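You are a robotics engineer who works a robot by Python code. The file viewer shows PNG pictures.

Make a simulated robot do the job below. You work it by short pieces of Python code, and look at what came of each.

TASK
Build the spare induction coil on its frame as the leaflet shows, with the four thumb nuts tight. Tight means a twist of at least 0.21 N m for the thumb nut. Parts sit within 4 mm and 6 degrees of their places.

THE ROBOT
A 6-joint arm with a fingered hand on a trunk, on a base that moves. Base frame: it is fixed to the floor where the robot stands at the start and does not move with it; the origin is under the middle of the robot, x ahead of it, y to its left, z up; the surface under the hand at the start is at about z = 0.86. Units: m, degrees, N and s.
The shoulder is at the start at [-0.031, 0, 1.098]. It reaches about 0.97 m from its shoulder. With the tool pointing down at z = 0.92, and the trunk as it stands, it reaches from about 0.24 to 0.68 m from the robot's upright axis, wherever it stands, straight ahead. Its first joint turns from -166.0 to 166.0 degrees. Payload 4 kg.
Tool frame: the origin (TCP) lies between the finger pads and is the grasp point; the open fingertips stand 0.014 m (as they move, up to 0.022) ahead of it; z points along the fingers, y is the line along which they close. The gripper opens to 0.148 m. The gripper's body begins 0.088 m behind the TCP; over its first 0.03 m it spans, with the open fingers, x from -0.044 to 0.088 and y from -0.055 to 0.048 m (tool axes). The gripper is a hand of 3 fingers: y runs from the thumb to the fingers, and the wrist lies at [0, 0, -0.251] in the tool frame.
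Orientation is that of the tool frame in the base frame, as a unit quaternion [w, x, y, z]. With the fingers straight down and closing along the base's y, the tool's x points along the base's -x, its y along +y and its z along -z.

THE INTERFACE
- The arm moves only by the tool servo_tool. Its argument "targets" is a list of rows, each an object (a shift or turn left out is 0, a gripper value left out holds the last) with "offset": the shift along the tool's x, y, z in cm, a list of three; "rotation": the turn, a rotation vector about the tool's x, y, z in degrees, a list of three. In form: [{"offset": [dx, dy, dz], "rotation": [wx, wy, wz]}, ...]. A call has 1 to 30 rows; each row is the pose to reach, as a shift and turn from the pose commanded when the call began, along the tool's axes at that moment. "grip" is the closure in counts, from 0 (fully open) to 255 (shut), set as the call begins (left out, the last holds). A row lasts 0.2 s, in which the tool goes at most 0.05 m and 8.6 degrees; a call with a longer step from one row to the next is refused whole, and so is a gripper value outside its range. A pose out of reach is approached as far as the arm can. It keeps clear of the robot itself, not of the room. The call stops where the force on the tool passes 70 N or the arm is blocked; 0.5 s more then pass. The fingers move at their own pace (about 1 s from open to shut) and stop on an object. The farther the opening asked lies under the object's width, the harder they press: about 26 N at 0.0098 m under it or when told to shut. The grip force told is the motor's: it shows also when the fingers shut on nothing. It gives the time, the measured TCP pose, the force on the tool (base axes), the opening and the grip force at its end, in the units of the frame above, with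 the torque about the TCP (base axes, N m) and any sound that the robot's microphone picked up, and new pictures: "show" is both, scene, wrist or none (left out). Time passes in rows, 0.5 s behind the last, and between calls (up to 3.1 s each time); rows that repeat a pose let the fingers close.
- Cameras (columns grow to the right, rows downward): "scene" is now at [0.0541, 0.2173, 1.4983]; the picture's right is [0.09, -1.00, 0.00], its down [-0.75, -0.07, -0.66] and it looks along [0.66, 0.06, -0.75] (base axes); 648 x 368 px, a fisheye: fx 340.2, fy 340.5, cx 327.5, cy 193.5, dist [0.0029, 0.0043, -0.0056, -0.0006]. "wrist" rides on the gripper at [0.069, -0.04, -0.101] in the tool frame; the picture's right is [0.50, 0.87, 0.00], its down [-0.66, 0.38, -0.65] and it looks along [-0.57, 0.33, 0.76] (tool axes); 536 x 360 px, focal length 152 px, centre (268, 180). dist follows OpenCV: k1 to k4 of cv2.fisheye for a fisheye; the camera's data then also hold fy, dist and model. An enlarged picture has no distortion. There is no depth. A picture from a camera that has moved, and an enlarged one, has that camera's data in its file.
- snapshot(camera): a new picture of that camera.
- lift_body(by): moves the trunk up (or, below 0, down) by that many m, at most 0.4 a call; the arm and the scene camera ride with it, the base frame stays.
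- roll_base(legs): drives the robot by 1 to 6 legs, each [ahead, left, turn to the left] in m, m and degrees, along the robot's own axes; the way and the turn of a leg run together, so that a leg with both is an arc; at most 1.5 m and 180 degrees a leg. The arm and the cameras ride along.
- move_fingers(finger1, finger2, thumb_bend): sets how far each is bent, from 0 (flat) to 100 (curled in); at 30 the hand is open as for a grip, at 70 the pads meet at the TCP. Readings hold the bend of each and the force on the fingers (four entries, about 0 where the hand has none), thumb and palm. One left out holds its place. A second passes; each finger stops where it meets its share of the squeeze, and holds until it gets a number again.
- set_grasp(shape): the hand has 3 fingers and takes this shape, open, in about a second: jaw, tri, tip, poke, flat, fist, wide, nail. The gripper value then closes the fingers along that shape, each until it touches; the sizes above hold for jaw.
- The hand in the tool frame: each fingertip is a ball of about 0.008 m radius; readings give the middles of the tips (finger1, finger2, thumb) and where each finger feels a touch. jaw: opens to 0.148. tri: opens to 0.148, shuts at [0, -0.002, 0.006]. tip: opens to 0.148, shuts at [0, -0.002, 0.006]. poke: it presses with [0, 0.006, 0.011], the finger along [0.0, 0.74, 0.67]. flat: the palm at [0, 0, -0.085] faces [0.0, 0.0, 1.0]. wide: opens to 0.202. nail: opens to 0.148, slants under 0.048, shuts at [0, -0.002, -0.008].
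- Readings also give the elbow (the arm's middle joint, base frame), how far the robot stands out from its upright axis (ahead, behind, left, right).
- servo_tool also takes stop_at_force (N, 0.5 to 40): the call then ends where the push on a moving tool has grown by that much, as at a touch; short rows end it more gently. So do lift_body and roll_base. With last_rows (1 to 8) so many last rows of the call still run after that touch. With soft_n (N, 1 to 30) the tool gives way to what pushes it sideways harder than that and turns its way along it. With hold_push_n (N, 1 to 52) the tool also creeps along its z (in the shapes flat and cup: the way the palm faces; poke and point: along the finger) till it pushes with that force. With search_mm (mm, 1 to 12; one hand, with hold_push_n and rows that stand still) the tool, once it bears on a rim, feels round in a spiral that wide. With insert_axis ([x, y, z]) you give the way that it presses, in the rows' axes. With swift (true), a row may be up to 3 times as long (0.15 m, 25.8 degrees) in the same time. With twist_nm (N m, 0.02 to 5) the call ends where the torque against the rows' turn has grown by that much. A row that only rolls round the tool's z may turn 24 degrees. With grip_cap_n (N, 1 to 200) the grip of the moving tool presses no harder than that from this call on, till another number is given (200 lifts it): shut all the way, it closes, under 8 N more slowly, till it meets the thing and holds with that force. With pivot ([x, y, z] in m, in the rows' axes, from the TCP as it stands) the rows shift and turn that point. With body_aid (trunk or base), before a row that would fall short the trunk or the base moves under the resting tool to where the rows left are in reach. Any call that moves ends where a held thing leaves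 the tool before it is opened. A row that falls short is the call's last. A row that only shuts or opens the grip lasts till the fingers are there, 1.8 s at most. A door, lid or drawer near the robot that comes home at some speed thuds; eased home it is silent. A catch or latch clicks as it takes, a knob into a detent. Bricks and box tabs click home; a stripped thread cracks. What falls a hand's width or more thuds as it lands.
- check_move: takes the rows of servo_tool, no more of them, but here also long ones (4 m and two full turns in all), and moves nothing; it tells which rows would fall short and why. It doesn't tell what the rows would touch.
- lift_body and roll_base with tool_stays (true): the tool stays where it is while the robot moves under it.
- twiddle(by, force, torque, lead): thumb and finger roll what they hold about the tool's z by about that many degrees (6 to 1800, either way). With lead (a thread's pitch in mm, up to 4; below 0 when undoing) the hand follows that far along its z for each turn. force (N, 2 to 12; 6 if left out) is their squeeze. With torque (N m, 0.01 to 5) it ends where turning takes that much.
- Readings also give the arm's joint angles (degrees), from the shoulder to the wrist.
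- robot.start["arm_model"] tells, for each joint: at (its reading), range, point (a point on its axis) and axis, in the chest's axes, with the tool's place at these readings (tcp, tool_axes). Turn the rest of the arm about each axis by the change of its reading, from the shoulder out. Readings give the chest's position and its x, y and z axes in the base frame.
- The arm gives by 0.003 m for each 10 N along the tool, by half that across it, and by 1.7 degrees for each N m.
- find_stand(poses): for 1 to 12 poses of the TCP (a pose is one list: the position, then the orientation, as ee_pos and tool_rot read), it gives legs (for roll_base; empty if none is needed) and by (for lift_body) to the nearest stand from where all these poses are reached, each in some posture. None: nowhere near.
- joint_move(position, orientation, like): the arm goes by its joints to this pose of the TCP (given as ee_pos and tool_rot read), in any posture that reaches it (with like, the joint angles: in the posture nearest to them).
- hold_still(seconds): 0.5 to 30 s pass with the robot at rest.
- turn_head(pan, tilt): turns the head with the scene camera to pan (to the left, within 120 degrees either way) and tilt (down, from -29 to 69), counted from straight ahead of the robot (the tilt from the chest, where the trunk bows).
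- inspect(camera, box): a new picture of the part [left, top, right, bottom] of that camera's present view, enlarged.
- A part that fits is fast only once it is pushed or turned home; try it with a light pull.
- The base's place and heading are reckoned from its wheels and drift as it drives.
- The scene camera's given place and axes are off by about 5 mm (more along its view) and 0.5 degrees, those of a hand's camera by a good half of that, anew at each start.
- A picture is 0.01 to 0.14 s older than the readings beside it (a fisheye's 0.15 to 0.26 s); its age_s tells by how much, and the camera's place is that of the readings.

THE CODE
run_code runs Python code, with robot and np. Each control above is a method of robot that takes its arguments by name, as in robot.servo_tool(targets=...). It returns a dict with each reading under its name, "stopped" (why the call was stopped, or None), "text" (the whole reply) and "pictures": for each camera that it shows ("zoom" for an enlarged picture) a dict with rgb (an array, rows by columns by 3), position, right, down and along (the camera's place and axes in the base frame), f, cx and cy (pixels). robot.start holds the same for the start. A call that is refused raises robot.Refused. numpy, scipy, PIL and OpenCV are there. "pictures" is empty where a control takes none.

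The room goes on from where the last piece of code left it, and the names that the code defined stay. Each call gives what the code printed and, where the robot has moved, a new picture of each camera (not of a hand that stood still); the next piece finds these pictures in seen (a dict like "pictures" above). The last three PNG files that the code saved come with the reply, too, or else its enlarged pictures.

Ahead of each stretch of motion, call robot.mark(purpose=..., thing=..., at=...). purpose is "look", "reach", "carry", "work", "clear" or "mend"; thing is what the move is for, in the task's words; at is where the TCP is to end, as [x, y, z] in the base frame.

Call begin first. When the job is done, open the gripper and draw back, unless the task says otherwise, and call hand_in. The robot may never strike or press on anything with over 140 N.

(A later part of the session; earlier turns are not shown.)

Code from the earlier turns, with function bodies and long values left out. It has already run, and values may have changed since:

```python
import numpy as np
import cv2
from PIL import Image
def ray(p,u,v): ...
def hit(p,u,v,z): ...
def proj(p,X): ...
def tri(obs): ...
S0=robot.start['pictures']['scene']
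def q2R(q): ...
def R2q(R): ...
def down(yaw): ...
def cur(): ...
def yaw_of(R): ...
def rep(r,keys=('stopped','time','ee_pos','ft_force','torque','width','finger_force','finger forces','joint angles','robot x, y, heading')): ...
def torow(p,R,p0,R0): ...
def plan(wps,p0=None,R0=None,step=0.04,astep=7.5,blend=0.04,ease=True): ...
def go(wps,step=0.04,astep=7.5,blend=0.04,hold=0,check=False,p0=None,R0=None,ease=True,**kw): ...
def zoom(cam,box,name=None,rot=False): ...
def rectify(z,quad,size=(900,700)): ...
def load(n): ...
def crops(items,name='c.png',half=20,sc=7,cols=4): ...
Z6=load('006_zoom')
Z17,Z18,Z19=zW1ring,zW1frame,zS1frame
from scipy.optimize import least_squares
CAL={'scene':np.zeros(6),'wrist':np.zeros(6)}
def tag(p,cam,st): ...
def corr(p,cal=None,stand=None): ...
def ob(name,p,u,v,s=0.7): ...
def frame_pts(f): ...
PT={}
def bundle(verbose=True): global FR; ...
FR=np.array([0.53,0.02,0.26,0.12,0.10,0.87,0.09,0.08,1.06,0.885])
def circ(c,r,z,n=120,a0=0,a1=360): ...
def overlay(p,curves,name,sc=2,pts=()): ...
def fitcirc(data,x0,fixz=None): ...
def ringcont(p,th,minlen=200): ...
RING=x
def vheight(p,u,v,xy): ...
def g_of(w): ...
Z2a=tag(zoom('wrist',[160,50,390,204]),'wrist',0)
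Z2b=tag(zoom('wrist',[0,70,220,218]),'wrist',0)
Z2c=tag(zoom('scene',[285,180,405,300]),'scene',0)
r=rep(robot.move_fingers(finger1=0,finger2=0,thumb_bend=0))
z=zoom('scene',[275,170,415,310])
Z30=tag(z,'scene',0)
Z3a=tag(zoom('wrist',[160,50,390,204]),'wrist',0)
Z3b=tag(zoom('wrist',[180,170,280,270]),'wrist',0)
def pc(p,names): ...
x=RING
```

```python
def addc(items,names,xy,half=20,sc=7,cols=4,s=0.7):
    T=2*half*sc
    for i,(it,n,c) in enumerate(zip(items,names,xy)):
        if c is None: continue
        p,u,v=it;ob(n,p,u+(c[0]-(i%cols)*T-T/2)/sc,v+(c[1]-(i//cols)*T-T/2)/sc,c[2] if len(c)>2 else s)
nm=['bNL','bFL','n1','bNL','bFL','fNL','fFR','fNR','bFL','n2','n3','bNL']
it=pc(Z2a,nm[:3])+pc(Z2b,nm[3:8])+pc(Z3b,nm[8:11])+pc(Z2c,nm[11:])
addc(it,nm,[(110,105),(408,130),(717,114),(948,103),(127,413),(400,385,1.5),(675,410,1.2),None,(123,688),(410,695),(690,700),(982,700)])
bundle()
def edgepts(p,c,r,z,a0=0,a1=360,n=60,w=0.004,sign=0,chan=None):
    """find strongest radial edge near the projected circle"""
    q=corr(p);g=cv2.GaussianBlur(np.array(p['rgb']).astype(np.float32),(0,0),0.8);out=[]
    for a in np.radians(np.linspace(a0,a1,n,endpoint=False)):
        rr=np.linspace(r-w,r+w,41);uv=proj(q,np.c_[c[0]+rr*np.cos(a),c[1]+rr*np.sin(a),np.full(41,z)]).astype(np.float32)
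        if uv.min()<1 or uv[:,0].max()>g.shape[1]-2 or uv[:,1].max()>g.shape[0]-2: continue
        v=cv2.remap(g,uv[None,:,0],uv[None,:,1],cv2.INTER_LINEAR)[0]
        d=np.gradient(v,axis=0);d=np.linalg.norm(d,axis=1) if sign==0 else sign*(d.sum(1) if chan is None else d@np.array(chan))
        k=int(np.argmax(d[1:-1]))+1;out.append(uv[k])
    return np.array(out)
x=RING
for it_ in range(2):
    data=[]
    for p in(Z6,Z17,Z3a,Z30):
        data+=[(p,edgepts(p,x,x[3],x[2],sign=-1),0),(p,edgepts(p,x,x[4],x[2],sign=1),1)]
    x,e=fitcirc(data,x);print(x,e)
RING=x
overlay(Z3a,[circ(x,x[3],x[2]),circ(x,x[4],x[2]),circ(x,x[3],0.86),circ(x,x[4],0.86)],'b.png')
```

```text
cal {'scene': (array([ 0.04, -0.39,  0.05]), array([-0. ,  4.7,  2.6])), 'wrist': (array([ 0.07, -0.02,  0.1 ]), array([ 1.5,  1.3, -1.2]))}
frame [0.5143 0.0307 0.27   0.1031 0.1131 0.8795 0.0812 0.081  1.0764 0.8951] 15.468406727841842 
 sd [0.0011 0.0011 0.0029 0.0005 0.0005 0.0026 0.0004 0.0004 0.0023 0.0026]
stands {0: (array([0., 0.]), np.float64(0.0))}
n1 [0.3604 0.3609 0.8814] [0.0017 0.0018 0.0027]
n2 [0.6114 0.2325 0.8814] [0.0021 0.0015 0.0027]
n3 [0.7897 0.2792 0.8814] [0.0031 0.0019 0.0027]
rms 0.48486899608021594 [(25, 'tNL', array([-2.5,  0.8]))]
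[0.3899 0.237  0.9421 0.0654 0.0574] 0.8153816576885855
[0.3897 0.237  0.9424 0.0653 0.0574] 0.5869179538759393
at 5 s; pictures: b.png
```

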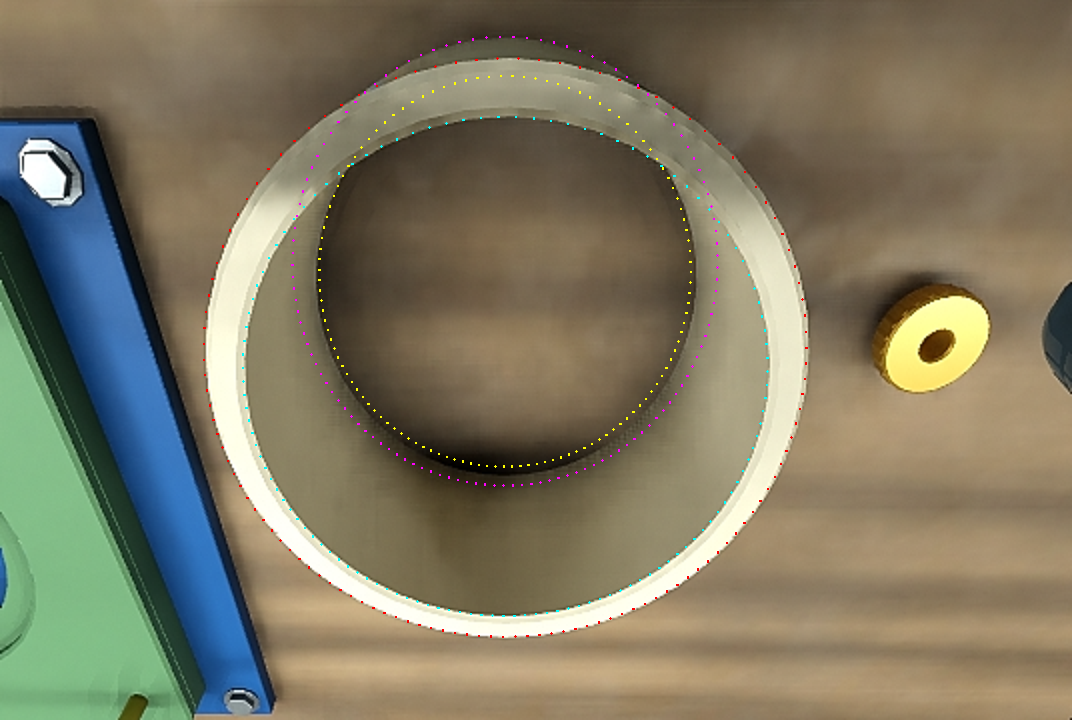

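```python
def circum(r):
    t=np.array(r['fingertips']);A=2*(t[1:,:2]-t[0,:2]);b=(t[1:,:2]**2).sum(1)-(t[0,:2]**2).sum();c=np.linalg.solve(A,b);return c,np.linalg.norm(t[0,:2]-c),t[:,2]
def still(n=3,**kw): return rep(robot.servo_tool(targets=[{'offset':[0,0,0]}]*n,**kw))
robot.mark(purpose='reach',thing='lower liner ring',at=[RING[0],RING[1],0.930])
r=go([([RING[0],RING[1],0.96],down(-14.5)),([RING[0],RING[1],0.930],down(-14.5))],grip=0,step=0.018,blend=0.01)
print(r['fingertips'],r['shape'])
r=still(2,grip=255);print(r['fingertips'],circum(r));print(r['text'])
```

```text
stopped: None | time: 6.5 | ee_pos: [0.3895, 0.2374, 0.9306] | ft_force: [0.0, 0.1, 1.2] | torque: [0.01, -0.01, 0.01] | width: 0.148 | finger_force: 0.0 | finger forces: [0.1, 0.0, 0.1, 0.1, 0.0, 0.0] | joint angles: [-30.4, 21.8, 0.0, 107.0, -6.1, 43.6, -40.6] | robot x, y, heading: [-0.0024, -0.0006, 0.2] | yaw -14.9 z-axis [-0.001  0.008 -1.   ]
    joints allow a turn about the tool's z of : [210.0, -130.0]
[[0.0717, 0.0409, 0.0054], [-0.071, 0.0413, 0.0064], [-0.0002, -0.0818, 0.0059]] jaw
stopped: None | time: 7.9 | ee_pos: [0.3902, 0.2373, 0.9298] | ft_force: [-0.5, -2.1, 1.1] | torque: [0.07, 0.03, 0.02] | width: 0.126 | finger_force: 26.1 | finger forces: [21.6, 21.7, 0.0, 0.0, 24.5, 0.0] | joint angles: [-30.3, 21.8, 0.0, 107.1, -6.1, 43.4, -40.7] | robot x, y, heading: [-0.0024, -0.0006, 0.2] | yaw -14.9 z-axis [ 0.003  0.006 -1.   ]
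    mean force : [0.08, -0.27, 0.01]
    touch : [[0.0543, 0.0325, 0.0054], [-0.0557, 0.0332, 0.0059], [-0.0001, -0.0684, -0.0013]]
    joints allow a turn about the tool's z of : [210.0, -130.0]
[[0.0581, 0.035, 0.0066], [-0.059, 0.035, 0.0058], [0.0003, -0.0725, 0.006]] (array([-0.0005, -0.0028]), np.float64(0.06969608200594139), array([0.0066, 0.0058, 0.006 ]))
time: 7.9
ee_pos: [0.3902, 0.2373, 0.9298]
tool_rot: [0.001, 0.13, 0.992, 0.003]
ft_force: [-0.5, -2.1, 1.1]
mean force: [0.08, -0.27, 0.01]
torque: [0.07, 0.03, 0.02]
width: 0.126
finger_force: 26.1
shape: jaw
bend: [38.0, 37.0, 35.0]
finger forces: [21.6, 21.7, 0.0, 0.0, 24.5, 0.0]
fingertips: [[0.0581, 0.035, 0.0066], [-0.059, 0.035, 0.0058], [0.0003, -0.0725, 0.006]]
touch: [[0.0543, 0.0325, 0.0054], [-0.0557, 0.0332, 0.0059], [-0.0001, -0.0684, -0.0013]]
joint angles: [-30.3, 21.8, 0.0, 107.1, -6.1, 43.4, -40.7]
elbow: [0.1671, 0.0883, 1.4045]
joints allow a turn about the tool's z of: [210.0, -130.0]
trunk travel left (down, up): [-0.25, 0.067]
robot x, y, heading: [-0.0024, -0.0006, 0.2]
stands out: [0.473, 0.293, 0.331, 0.26]
chest position: [-0.0597, -0.0009, 1.1032]
chest axes: [[0.9881, 0.0, -0.1541], [0.0001, 1.0, 0.0002], [0.1541, -0.0003, 0.9881]]
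head pan, tilt: [5.2, 48.5]
at 8 s; pictures: scene, wrist
```

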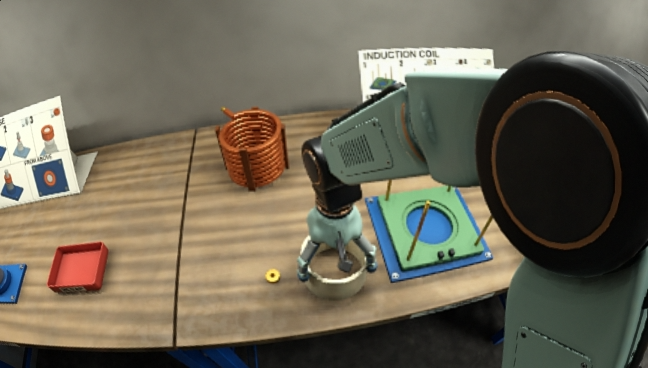

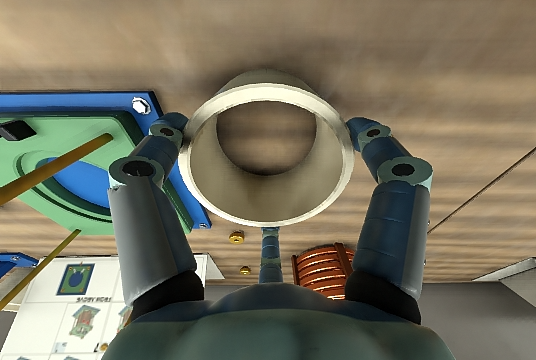

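```python
off=np.array([-0.0005,-0.0028,0]);Rg=down(-14.5)
C=np.array([FR[0],FR[1],0])-Rg.apply(off)
p0,_=cur()
robot.mark(purpose='carry',thing='lower liner ring',at=[C[0],C[1],0.954])
r=go([(p0+[0,0,0.05],Rg),([0.40,0.215,1.175],Rg),([C[0],C[1],1.175],Rg),([C[0],C[1],0.985],Rg)],step=0.035,blend=0.035)
print(circum(r))
```

```text
stopped: None | time: 12.3 | ee_pos: [0.5162, 0.0327, 0.9849] | ft_force: [0.0, 0.3, -6.0] | torque: [0.05, 0.03, -0.01] | width: 0.1248 | finger_force: 26.1 | finger forces: [23.9, 25.3, 0.1, 0.1, 25.5, 0.1] | joint angles: [-3.6, 24.2, 0.0, 89.7, -0.8, 57.4, -71.6] | robot x, y, heading: [-0.0024, -0.0006, 0.2] | yaw -14.4 z-axis [-0.001 -0.004 -1.   ]
    touch : [[0.0542, 0.0329, 0.0061], [-0.0561, 0.0325, 0.0055], [-0.0007, -0.0679, -0.001]]
    joints allow a turn about the tool's z of : [240.0, -100.0]
(array([-0.0009, -0.0026]), np.float64(0.0699578809821702), array([0.0066, 0.0061, 0.006 ]))
at 12 s; pictures: scene, wrist
```

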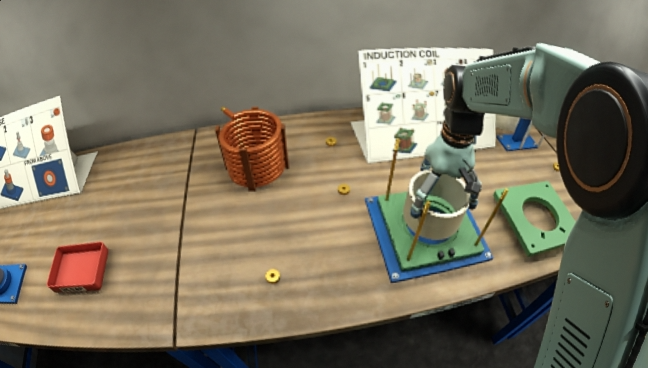

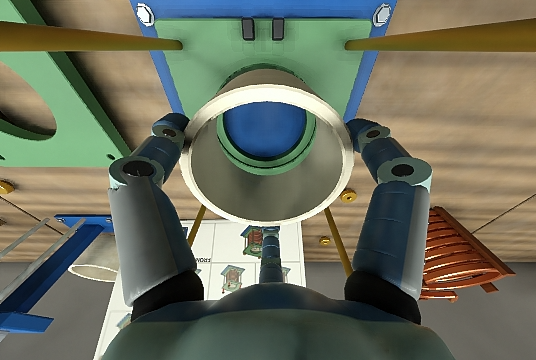

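```python
S4=tag(seen['scene'],'scene',0);W4=tag(seen['wrist'],'wrist',0)
Z4a=tag(zoom('wrist',[175,45,365,235]),'wrist',0);Z4b=tag(zoom('wrist',[125,0,410,190]),'wrist',0);Z4s=tag(zoom('scene',[360,150,500,290]),'scene',0)
Z4l=tag(zoom('scene',[352,42,472,162]),'scene',0)
Z4n=tag(zoom('wrist',[300,175,390,260]),'wrist',0)
p0,R0=cur()
x=np.r_[p0[:2]+R0.apply(off)[:2],p0[2]+0.0125,0.065,0.057]
for i in range(2):
    x,e=fitcirc([(Z4a,edgepts(Z4a,x,x[3],x[2],sign=-1,w=0.003),0),(Z4a,edgepts(Z4a,x,x[4],x[2],sign=1,w=0.003),1),(Z4s,edgepts(Z4s,x,x[4],x[2],sign=1,w=0.003),1)],x);print(x,e)
overlay(Z4a,[circ(x,x[3],x[2]),circ(x,x[4],x[2]),circ(x,x[3],x[2]-0.076),circ(x,x[4],x[2]-0.076),circ(FR,0.067,0.895),circ(FR,0.055,0.890)],'a.png',sc=3)
nm=['bNL','bNR','fNL','fNR','n2','n3','fFL'];it=pc(Z4b,nm[:4])+pc(Z4n,nm[4:]);crops(it,'b.png')
Image.fromarray(np.array(Z4l['rgb'],np.uint8)).resize((1296,1296),Image.LANCZOS).save('c.png')
```

```text
[0.5156 0.0322 0.9984 0.0647 0.0567] 1.3972442933706437
[0.5173 0.033  0.9963 0.0662 0.058 ] 1.1219341142573953
at 12 s; pictures: a.png, b.png, c.png
```

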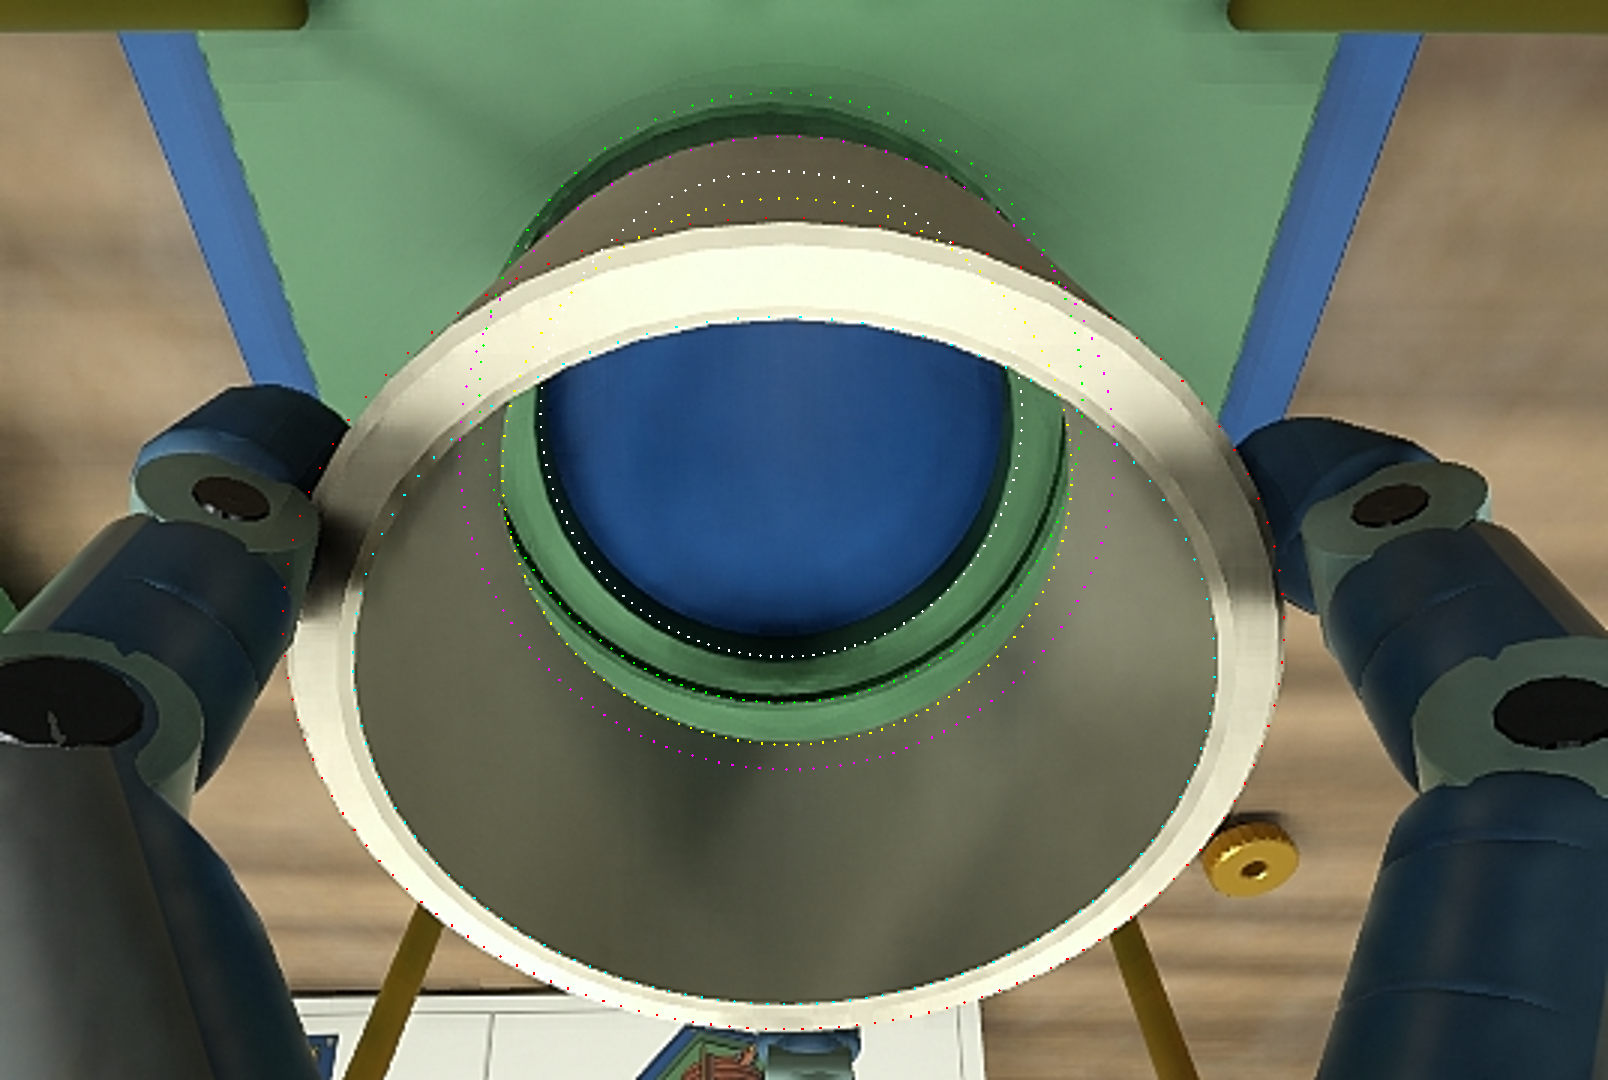

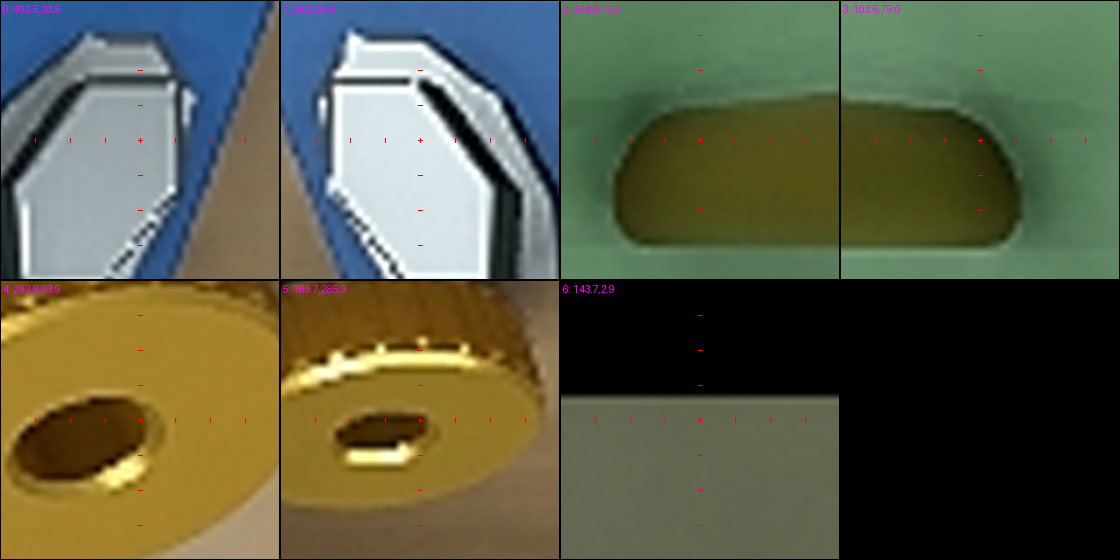

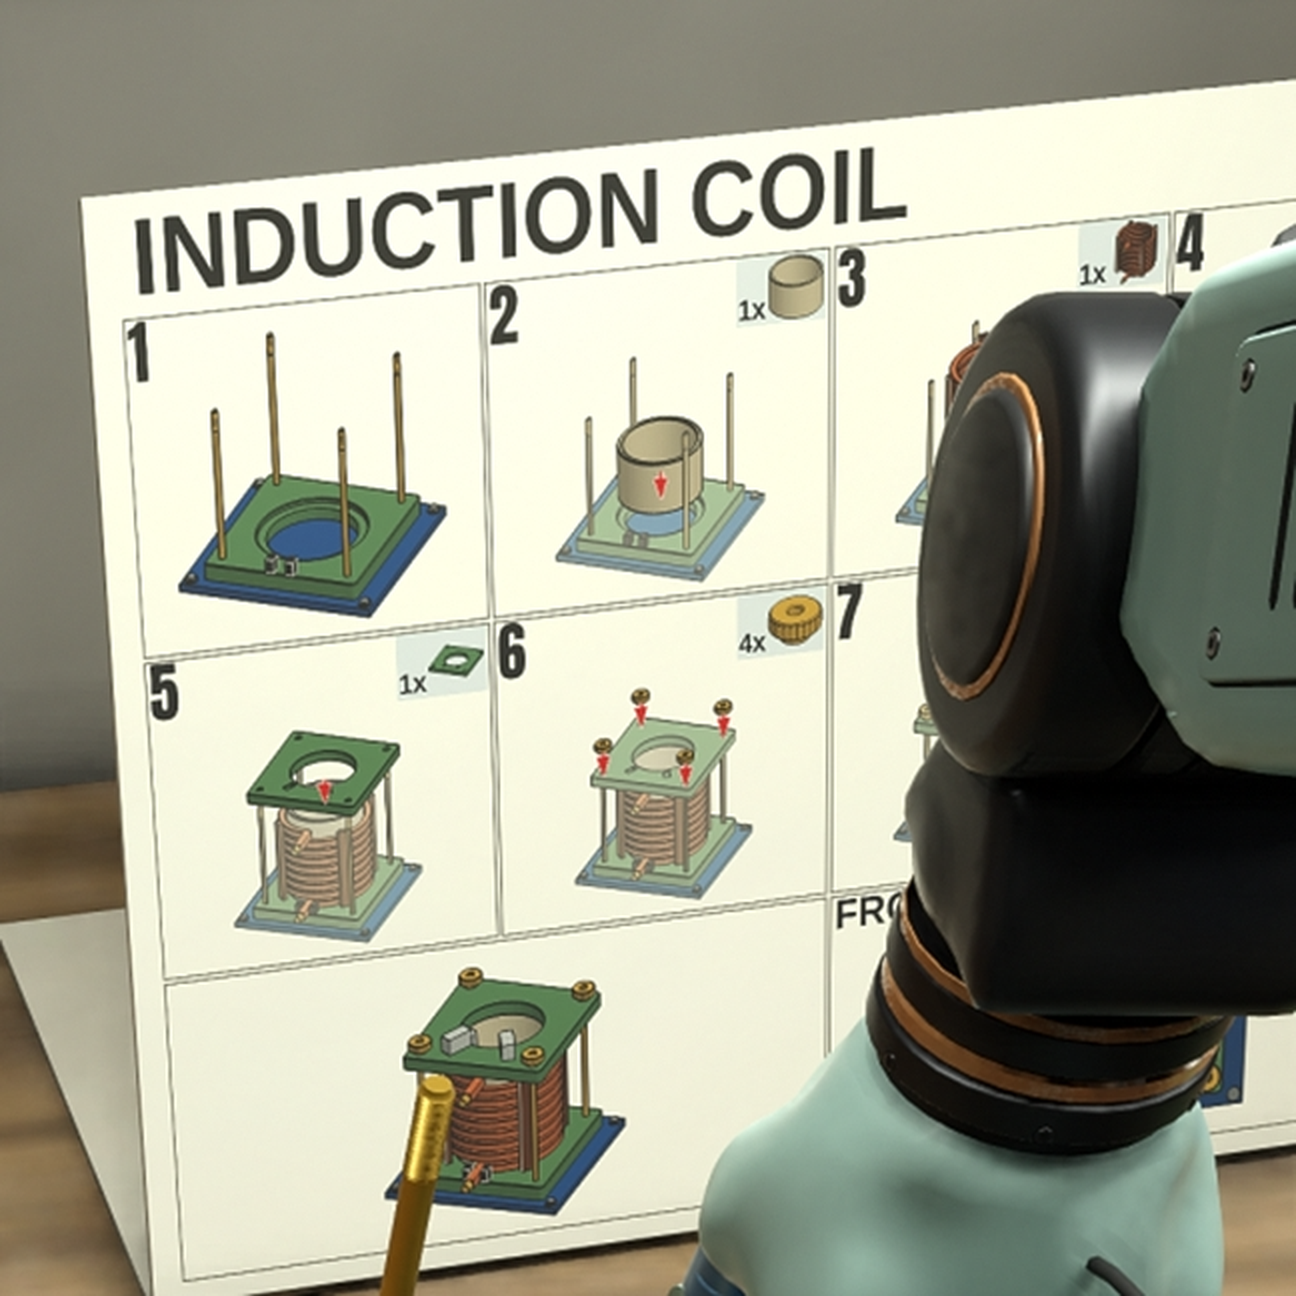

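```python
addc(it,nm,[(97,185),(412,187),(662,176,1.5),(970,176,1.5),(87,447),(387,438),None])
bundle()
x=np.r_[p0[:2]+R0.apply(off)[:2],p0[2]+0.0125,0.065,0.057]
for i in range(2):
    x,e=fitcirc([(Z4a,edgepts(Z4a,x,x[3],x[2],sign=-1,w=0.003),0),(Z4a,edgepts(Z4a,x,x[4],x[2],sign=1,w=0.003),1),(Z4s,edgepts(Z4s,x,x[4],x[2],sign=1,w=0.003),1)],x);print(x,e)
overlay(Z4a,[circ(x,x[3],x[2]),circ(x,x[4],x[2]),circ(x,x[3],x[2]-0.076),circ(x,x[4],x[2]-0.076),circ(FR,0.067,FR[9]),circ(FR,0.055,FR[9]-0.005)],'a.png',sc=3)
print(p0)
```

```text
cal {'scene': (array([ 0.12, -0.58, -0.2 ]), array([-1.1,  6.8, -4.1])), 'wrist': (array([ 0.07,  0.13, -0.18]), array([ 4.3, -0.1, -3.4]))}
frame [0.5144 0.0319 0.2757 0.1041 0.1142 0.878  0.082  0.0819 1.0765 0.8938] 15.799010687744987 
 sd [0.001  0.0012 0.0011 0.0002 0.0002 0.0023 0.0003 0.0002 0.0023 0.0024]
stands {0: (array([0., 0.]), np.float64(0.0))}
n1 [0.3571 0.3644 0.8795] [0.0011 0.0013 0.0024]
n2 [0.6122 0.2361 0.8794] [0.0012 0.0013 0.0024]
n3 [0.7925 0.2845 0.8795] [0.0015 0.0015 0.0024]
rms 0.5015436996114113 [(25, 'tNL', array([-2.8,  0.7]))]
[0.5166 0.0316 0.9963 0.0653 0.0575] 1.8435838184752256
[0.5153 0.034  0.9966 0.0656 0.0575] 2.0239811209043452
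[0.5162 0.0327 0.9849]
at 12 s; pictures: a.png
```

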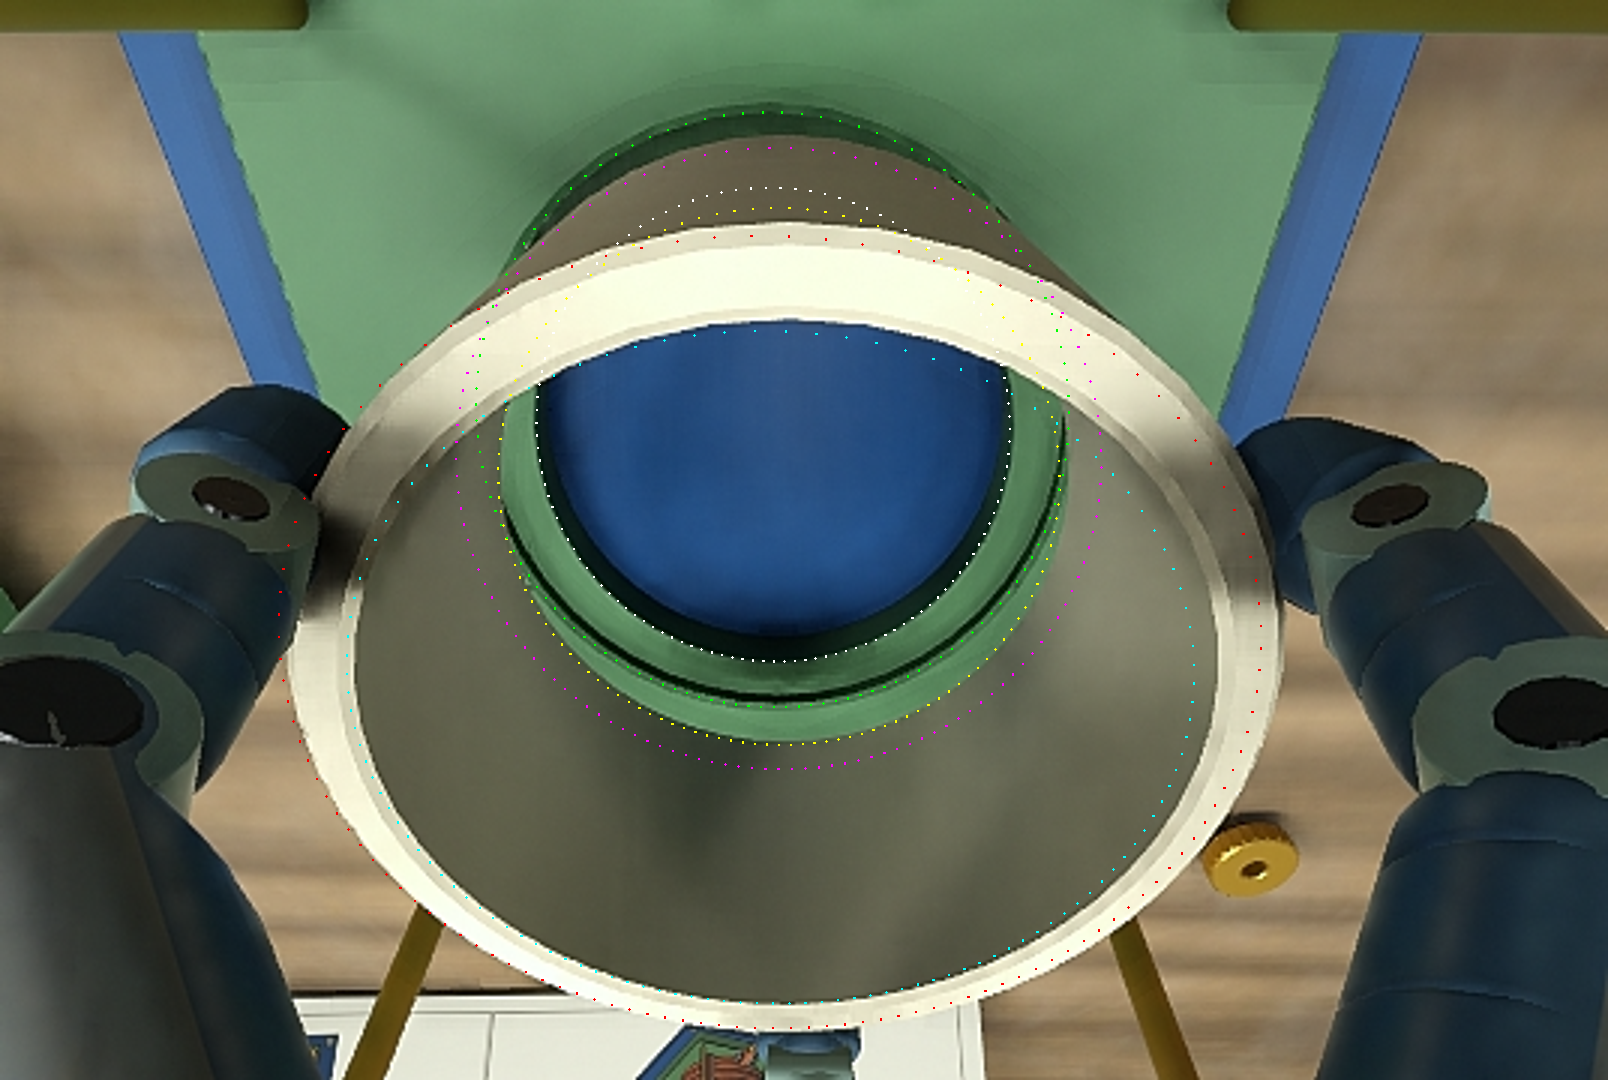

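```python
CALB={k:v.copy() for k,v in CAL.items()}
CAL['wrist']=np.zeros(6)
def fitR(data,x0):
    """data: (pic,pts,R,dz); fit cx,cy,z"""
    D=[(np.array(corr(p)['position']),np.array([ray(corr(p),u,v) for u,v in uv]),R,dz) for p,uv,R,dz in data]
    def res(x):
        out=[]
        for o,d,R,dz in D:
            X=o+d*((x[2]+dz-o[2])/d[:,2])[:,None];out+=list((np.hypot(X[:,0]-x[0],X[:,1]-x[1])-R)*1000)
        return np.array(out)
    r=least_squares(res,x0[:3],loss='cauchy',f_scale=0.2,x_scale=0.01);return r.x,np.median(abs(r.fun))
x=np.r_[0.516,0.031,0.997]
for i in range(3):
    x,e=fitR([(Z4a,edgepts(Z4a,x,0.0575,x[2],sign=1,w=0.004),0.0575,0)],x)
print('ring top',x,e,'in tool',R0.inv().apply(x-p0))
y=np.r_[0.515,0.031,0.889]
for i in range(3):
    y,e=fitR([(Z4a,edgepts(Z4a,y,0.055,y[2],a0=-90,a1=120,sign=1,w=0.005),0.055,0)],y)
print('hole',y,e)
b=np.r_[x[:2],x[2]-0.076]
for i in range(3):
    b,e=fitR([(Z4a,edgepts(Z4a,b,0.0575,b[2],a0=-80,a1=110,sign=1,chan=[1,-1,0.],w=0.004),0.0575,0),(Z4a,edgepts(Z4a,b,0.0655,b[2],a0=165,a1=225,n=20,sign=-1,chan=[1,-1,0.],w=0.004),0.0655,0)],b)
print('ring bottom',b,e)
overlay(Z4a,[circ(x,0.0655,x[2]),circ(x,0.0575,x[2]),circ(b,0.0655,b[2]),circ(b,0.0575,b[2]),circ(y,0.0665,y[2]),circ(y,0.055,y[2])],'a.png',sc=3)
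```

```text
ring top [0.5168 0.0314 0.9955] 0.20119596480578858 in tool [-0.0009 -0.0011 -0.0106]
hole [0.5166 0.0279 0.8886] 0.03120006638049691
ring bottom [0.5169 0.0306 0.9192] 0.15186988349528974
at 12 s; pictures: a.png
```

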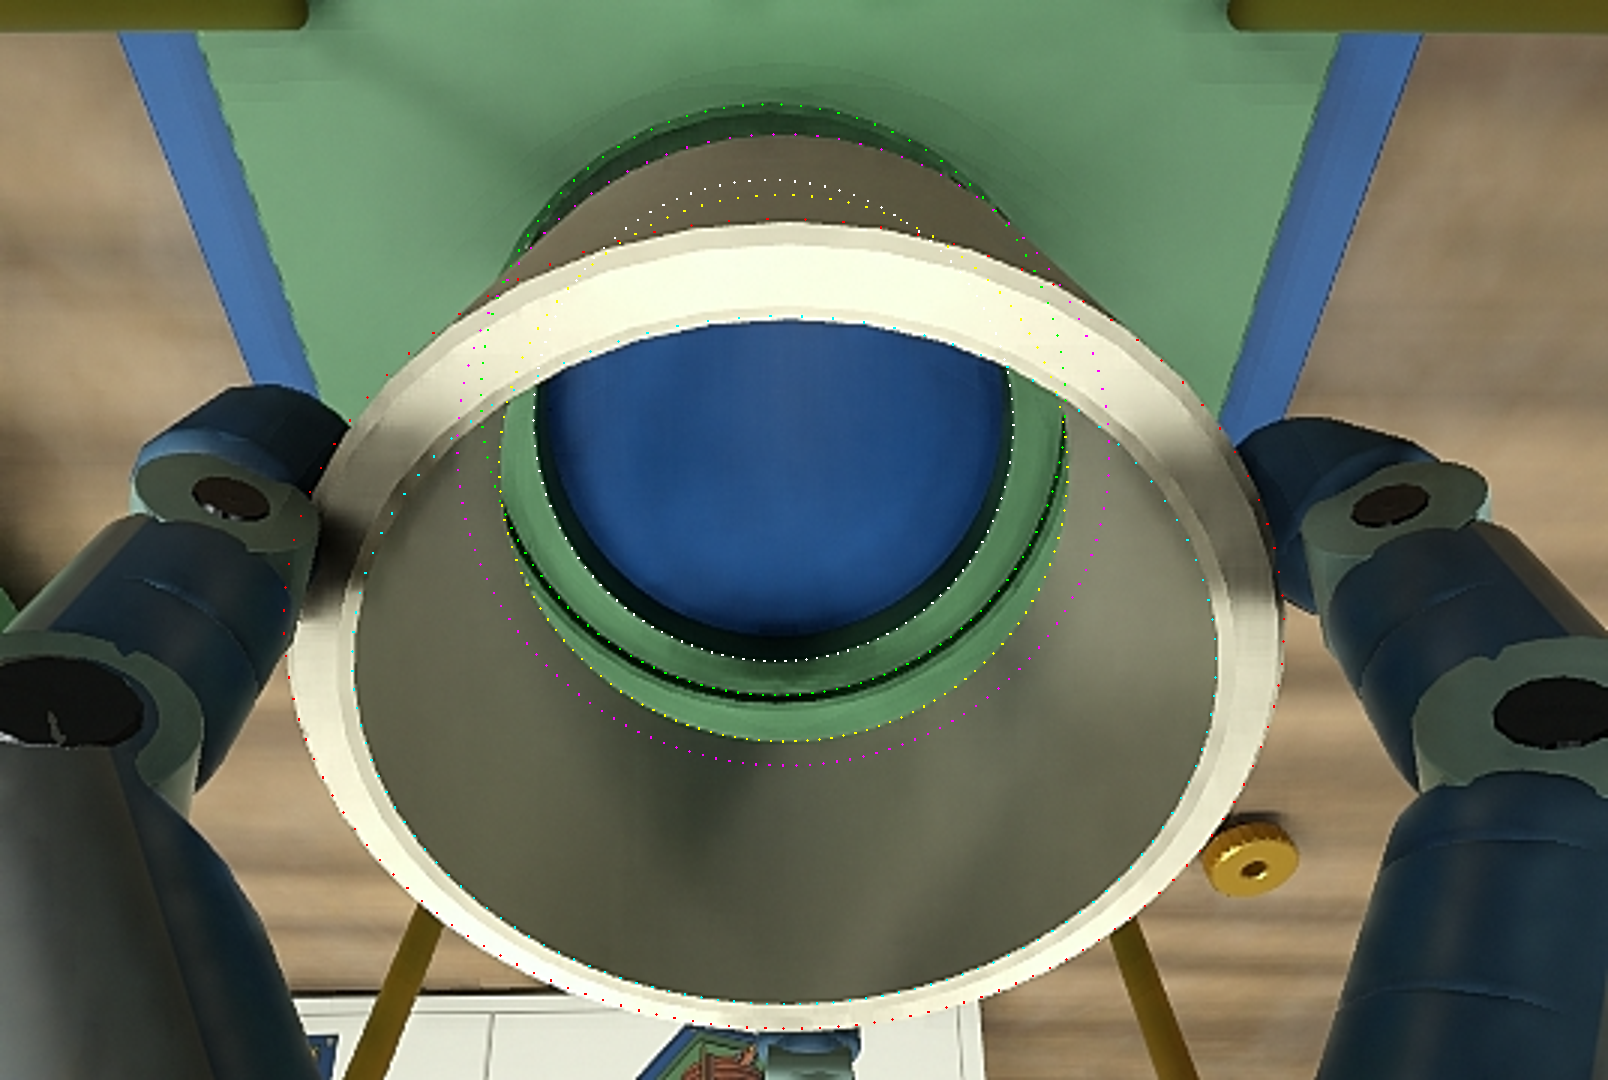

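```python
T=p0+[-0.0003,-0.0027,0]
r=go([([T[0],T[1],0.972],Rg),([T[0],T[1],0.949],Rg)],step=0.006,blend=0.003,stop_at_force=9,ease=False)
print(r['text'].split('\n')[0:2])
```

```text
stopped: stopped in row 7: the force on the tool changed by as much as was asked; the commanded pose now lies on the row's line, as far along as the tool got | time: 14.5 | ee_pos: [0.516, 0.0298, 0.9549] | ft_force: [-0.3, -2.2, -1.5] | torque: [0.1, -0.07, 0.05] | width: 0.1249 | finger_force: 26.4 | finger forces: [24.1, 24.8, 0.1, 0.0, 26.9, 0.0] | joint angles: [-3.3, 26.3, 0.0, 91.6, -0.6, 53.1, -72.0] | robot x, y, heading: [-0.0024, -0.0006, 0.2] | yaw -14.4 z-axis [ 0.     0.002 -1.   ]
    touch : [[0.0537, 0.0333, 0.0057], [-0.0568, 0.0334, 0.0059], [-0.0005, -0.0686, -0.0014]]
    joints allow a turn about the tool's z of : [240.0, -100.0]
    stopped in row 7 : the force on the tool changed by as much as was asked; the commanded pose now lies on the row's line, as far along as the tool got
['time: 14.5', 'ee_pos: [0.516, 0.0298, 0.9549]']
at 15 s; pictures: scene, wrist
```

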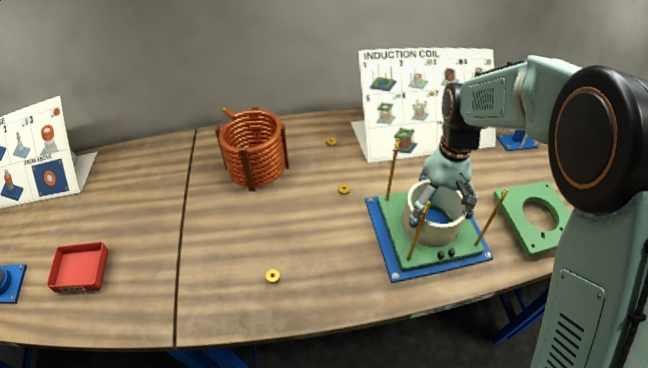

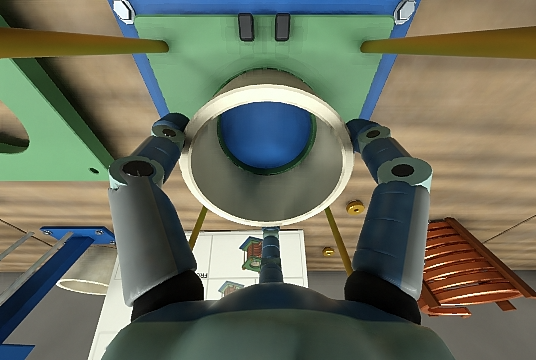

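```python
def go2(wps,pre=0,post=0,step=0.04,astep=7.5,blend=0.04,ease=True,check=False,**kw):
    p0,R0=cur();pl=[(p0,R0)]*pre+plan(wps,p0,R0,step,astep,blend,ease);pl+=[pl[-1]]*post
    out=None
    if check:
        k=max(1,int(np.ceil(len(pl)/30)));sub=pl[::-1][::k][::-1]
        r=robot.check_move(targets=[torow(p,R,p0,R0) for p,R in sub]);print(len(pl),r['text']);return r
    while pl:
        n=30 if len(pl)<=30 else int(np.ceil(len(pl)/np.ceil(len(pl)/30)))
        ch,pl=pl[:n],pl[n:]
        out=rep(robot.servo_tool(targets=[torow(p,R,p0,R0) for p,R in ch],**kw))
        if out['stopped']: break
        p0,R0=ch[-1]
    return out
CAL['wrist']=np.zeros(6)
Z5a=tag(zoom('wrist',[110,0,420,200]),'wrist',0)
for P in ([[0.683,0.475,0.99]+R2q(down(-160)),[0.515,0.03,1.22]+R2q(down(-14.5))],[[0.683,0.475,0.99]+R2q(down(-160))],[[1.0,-0.3,0.94]+R2q(down(-14.5))],[[0.80,0.28,0.88]+R2q(down(-14.5))]):
    print(robot.find_stand(poses=P)['text'])
p0,R0=cur()
W=[([p0[0],p0[1],1.125],Rg),([0.50,0.18,1.14],down(-85)),([0.50,0.33,1.11],down(-160))]
go2(W,check=True,astep=8.3)
```

```text
legs: [[0.225, 0.15, 0.0]]
by: -0.1
legs: [[0.225, 0.15, 0.0]]
by: -0.1
legs: [[0.525, -0.225, 0.0], [0.0, 0.0, 60.0]]
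by: -0.2
legs: [[0.3, 0.15, 0.0], [0.0, 0.0, 15.0]]
by: -0.2
23 every row is in reach
fingertips at the last pose, as now bent (base frame): [[0.567, 0.319, 1.102], [0.457, 0.278, 1.103], [0.476, 0.401, 1.102]]
at 15 s; pictures: scene, wrist, 046_zoom.png
```

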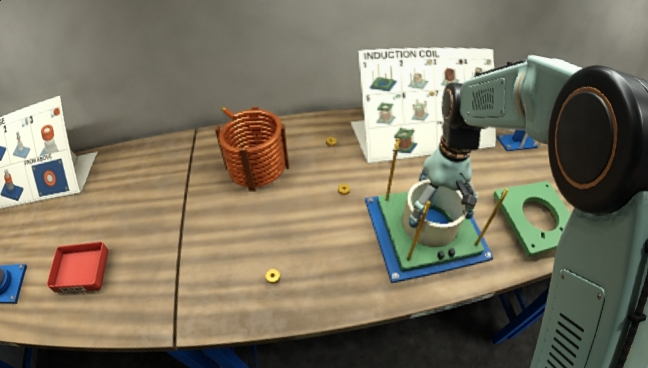

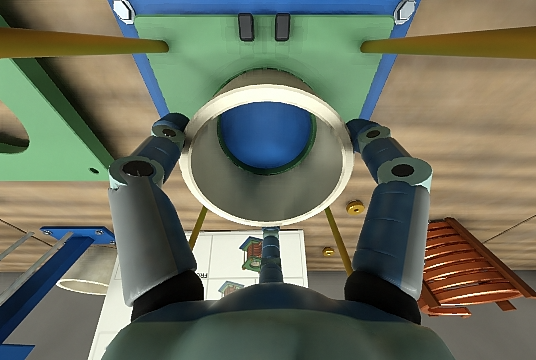

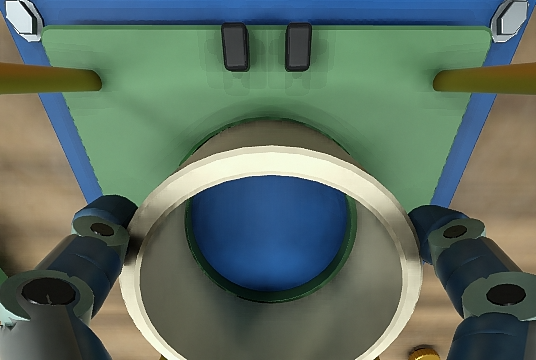

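```python
robot.mark(purpose='clear',thing='lower liner ring',at=[p0[0],p0[1],1.12])
r=go2([([p0[0],p0[1],1.11],Rg)],pre=1,grip=0,step=0.04)
robot.mark(purpose='reach',thing='coil',at=[0.683,0.475,0.985])
r=go2([([0.505,0.10,1.135],down(-50)),([0.50,0.33,1.11],down(-160))],astep=8.3)
print(r['stands out'])
```

```text
stopped: None | time: 17.4 | ee_pos: [0.5164, 0.0326, 1.1076] | ft_force: [0.0, 0.3, -0.1] | torque: [0.0, 0.0, -0.01] | width: 0.1482 | finger_force: 0.0 | finger forces: [0.1, 0.0, 0.1, 0.1, 0.0, 0.0] | joint angles: [-3.7, 18.4, 0.0, 77.9, -0.6, 75.0, -71.3] | robot x, y, heading: [-0.0024, -0.0006, 0.2] | yaw -14.8 z-axis [-0.004  0.001 -1.   ]
    joints allow a turn about the tool's z of : [240.0, -100.0]
stopped: None | time: 21.5 | ee_pos: [0.4979, 0.3293, 1.1105] | ft_force: [0.9, 0.0, -0.3] | torque: [0.0, 0.0, 0.02] | width: 0.1482 | finger_force: 0.1 | finger forces: [0.0, 0.0, 0.0, 0.0, 0.0, 0.1] | joint angles: [-34.4, 33.9, 0.0, 54.0, -5.2, 85.1, 104.8] | robot x, y, heading: [-0.0024, -0.0006, 0.2] | yaw -160.2 z-axis [-0.002 -0.002 -1.   ]
    joints allow a turn about the tool's z of : [60.0, -270.0]
[0.588, 0.293, 0.417, 0.26]
at 22 s; pictures: scene, wrist
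```

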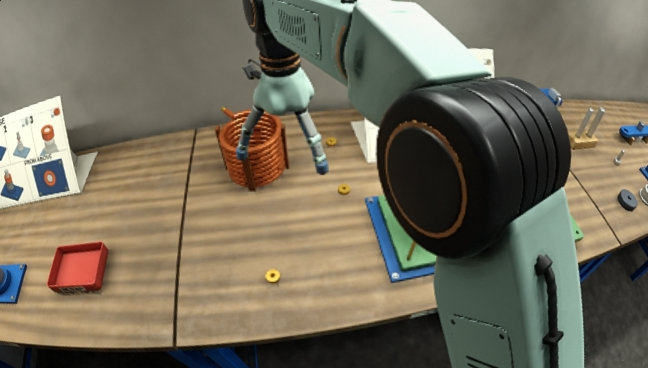

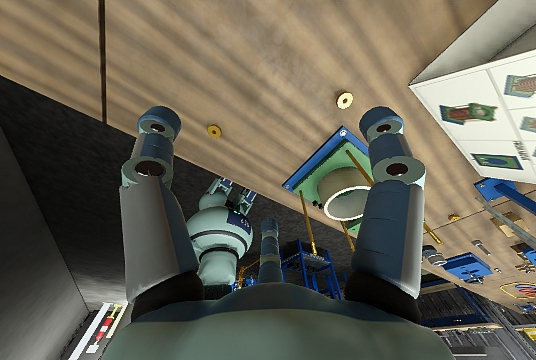

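```python
W6=tag(seen['wrist'],'wrist',0);S6=tag(seen['scene'],'scene',0)
Z6a=tag(zoom('wrist',[150,160,330,310]),'wrist',0);Z6b=tag(zoom('wrist',[190,80,385,240]),'wrist',0)
Image.fromarray(np.array(Z6a['rgb'],np.uint8)).rotate(180).resize((1072,720),Image.LANCZOS).save('a.png')
nm=['bNL','bFL','n1','n2','tNL','tFL','tNR','fNL'];it=pc(Z6b,nm);crops(it,'b.png')
```

```text
at 22 s; pictures: a.png, b.png
```

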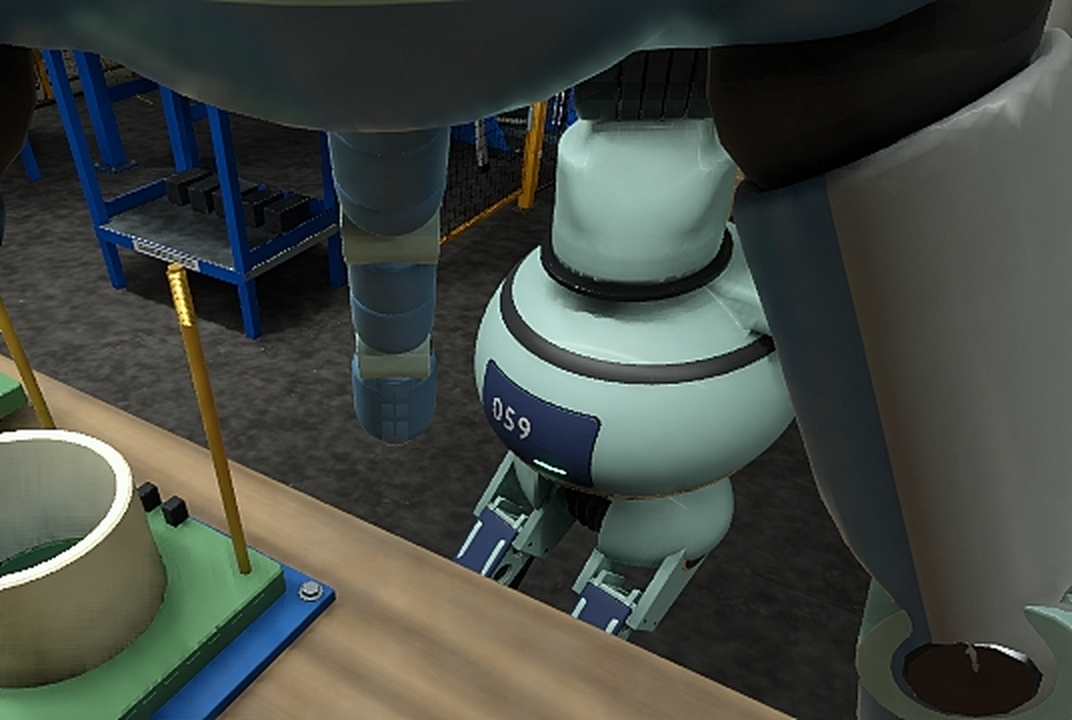

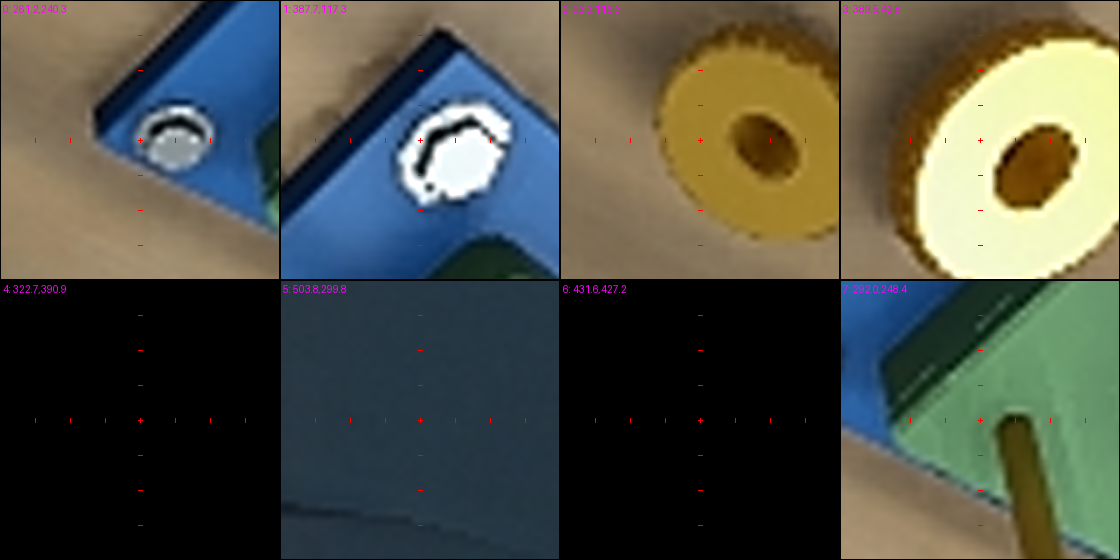

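```python
addc(it,nm,[(175,149),(461,162),(766,148),(1035,167),None,None,None,(1014,425,1)])
un=lambda x,y:(535.5-x/2,359.5-y/2)
ob('tNL',Z6a,*un(176,267),1);ob('bNL',Z6a,*un(310,590),0.7)
bundle()
q=corr(Z6a)
def hity(q,u,v,y):
    d=ray(q,u,v);o=q['position'];return o+d*(y-o[1])/d[1]
for n,xy,y in[('label 059',(511,418),0),('label top',(535,395),0),('led',(549,467),0),('ring front',(572,284),0),('left knee',(600,620),0.12),('right knee',(482,545),-0.12),('left thigh top',(612,575),0.12)]:
    print(n,hity(q,*un(*xy),y))
E=np.array([hit(corr(S0),u,v,0.866) for u,v in[(200,345),(300,337),(400,318),(500,290),(600,254)]]);print(E,E@[np.cos(FR[2]),np.sin(FR[2])])
E=np.array([hit(q,*un(*xy),0.866) for xy in[(200,441),(520,590),(790,716)]]);print(E,E@[np.cos(FR[2]),np.sin(FR[2])])
```

```text
cal {'scene': (array([ 0.1 , -0.38, -0.05]), array([ 2.4,  4.6, -0.6])), 'wrist': (array([ 0.07, -0.07, -0.03]), array([-1. ,  0.5, -1.9]))}
frame [0.517  0.0265 0.2722 0.1038 0.1139 0.8778 0.0817 0.0819 1.0761 0.8937] 15.595105592582176 
 sd [0.0003 0.0003 0.0011 0.0002 0.0002 0.0021 0.0002 0.0002 0.0021 0.0022]
stands {0: (array([0., 0.]), np.float64(0.0))}
n1 [0.3612 0.3593 0.8791] [0.0004 0.0004 0.0022]
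n2 [0.6159 0.23   0.8789] [0.0004 0.0003 0.0022]
n3 [0.796  0.2775 0.8789] [0.001  0.0006 0.0022]
rms 0.875085071291356 [(25, 'tNL', array([-3.2,  0.4])), (32, 'bNL', array([1. , 3.3])), (35, 'bNL', array([1.2, 3.5]))]
label 059 [0.0825 0.     0.8199]
label top [0.0517 0.     0.8321]
led [0.0084 0.     0.7273]
ring front [0.0243 0.     0.9291]
left knee [0.025  0.12   0.5917]
right knee [-0.0335 -0.12    0.5026]
left thigh top [0.0292 0.12   0.6667]
Traceback (most recent call last):
  File "code31", line 10, in <module>
    E=np.array([hit(corr(S0),u,v,0.866) for u,v in[(200,345),(300,337),(400,318),(500,290),(600,254)]]);print(E,E@[np.cos(FR[2]),np.sin(FR[2])])
                                                                                                                ~^~~~~~~~~~~~~~~~~~~~~~~~~~~~~~
ValueError: matmul: Input operand 1 has a mismatch in its core dimension 0, with gufunc signature (n?,k),(k,m?)->(n?,m?) (size 2 is different from 3)
at 22 s; pictures: none, as the robot has not moved
```

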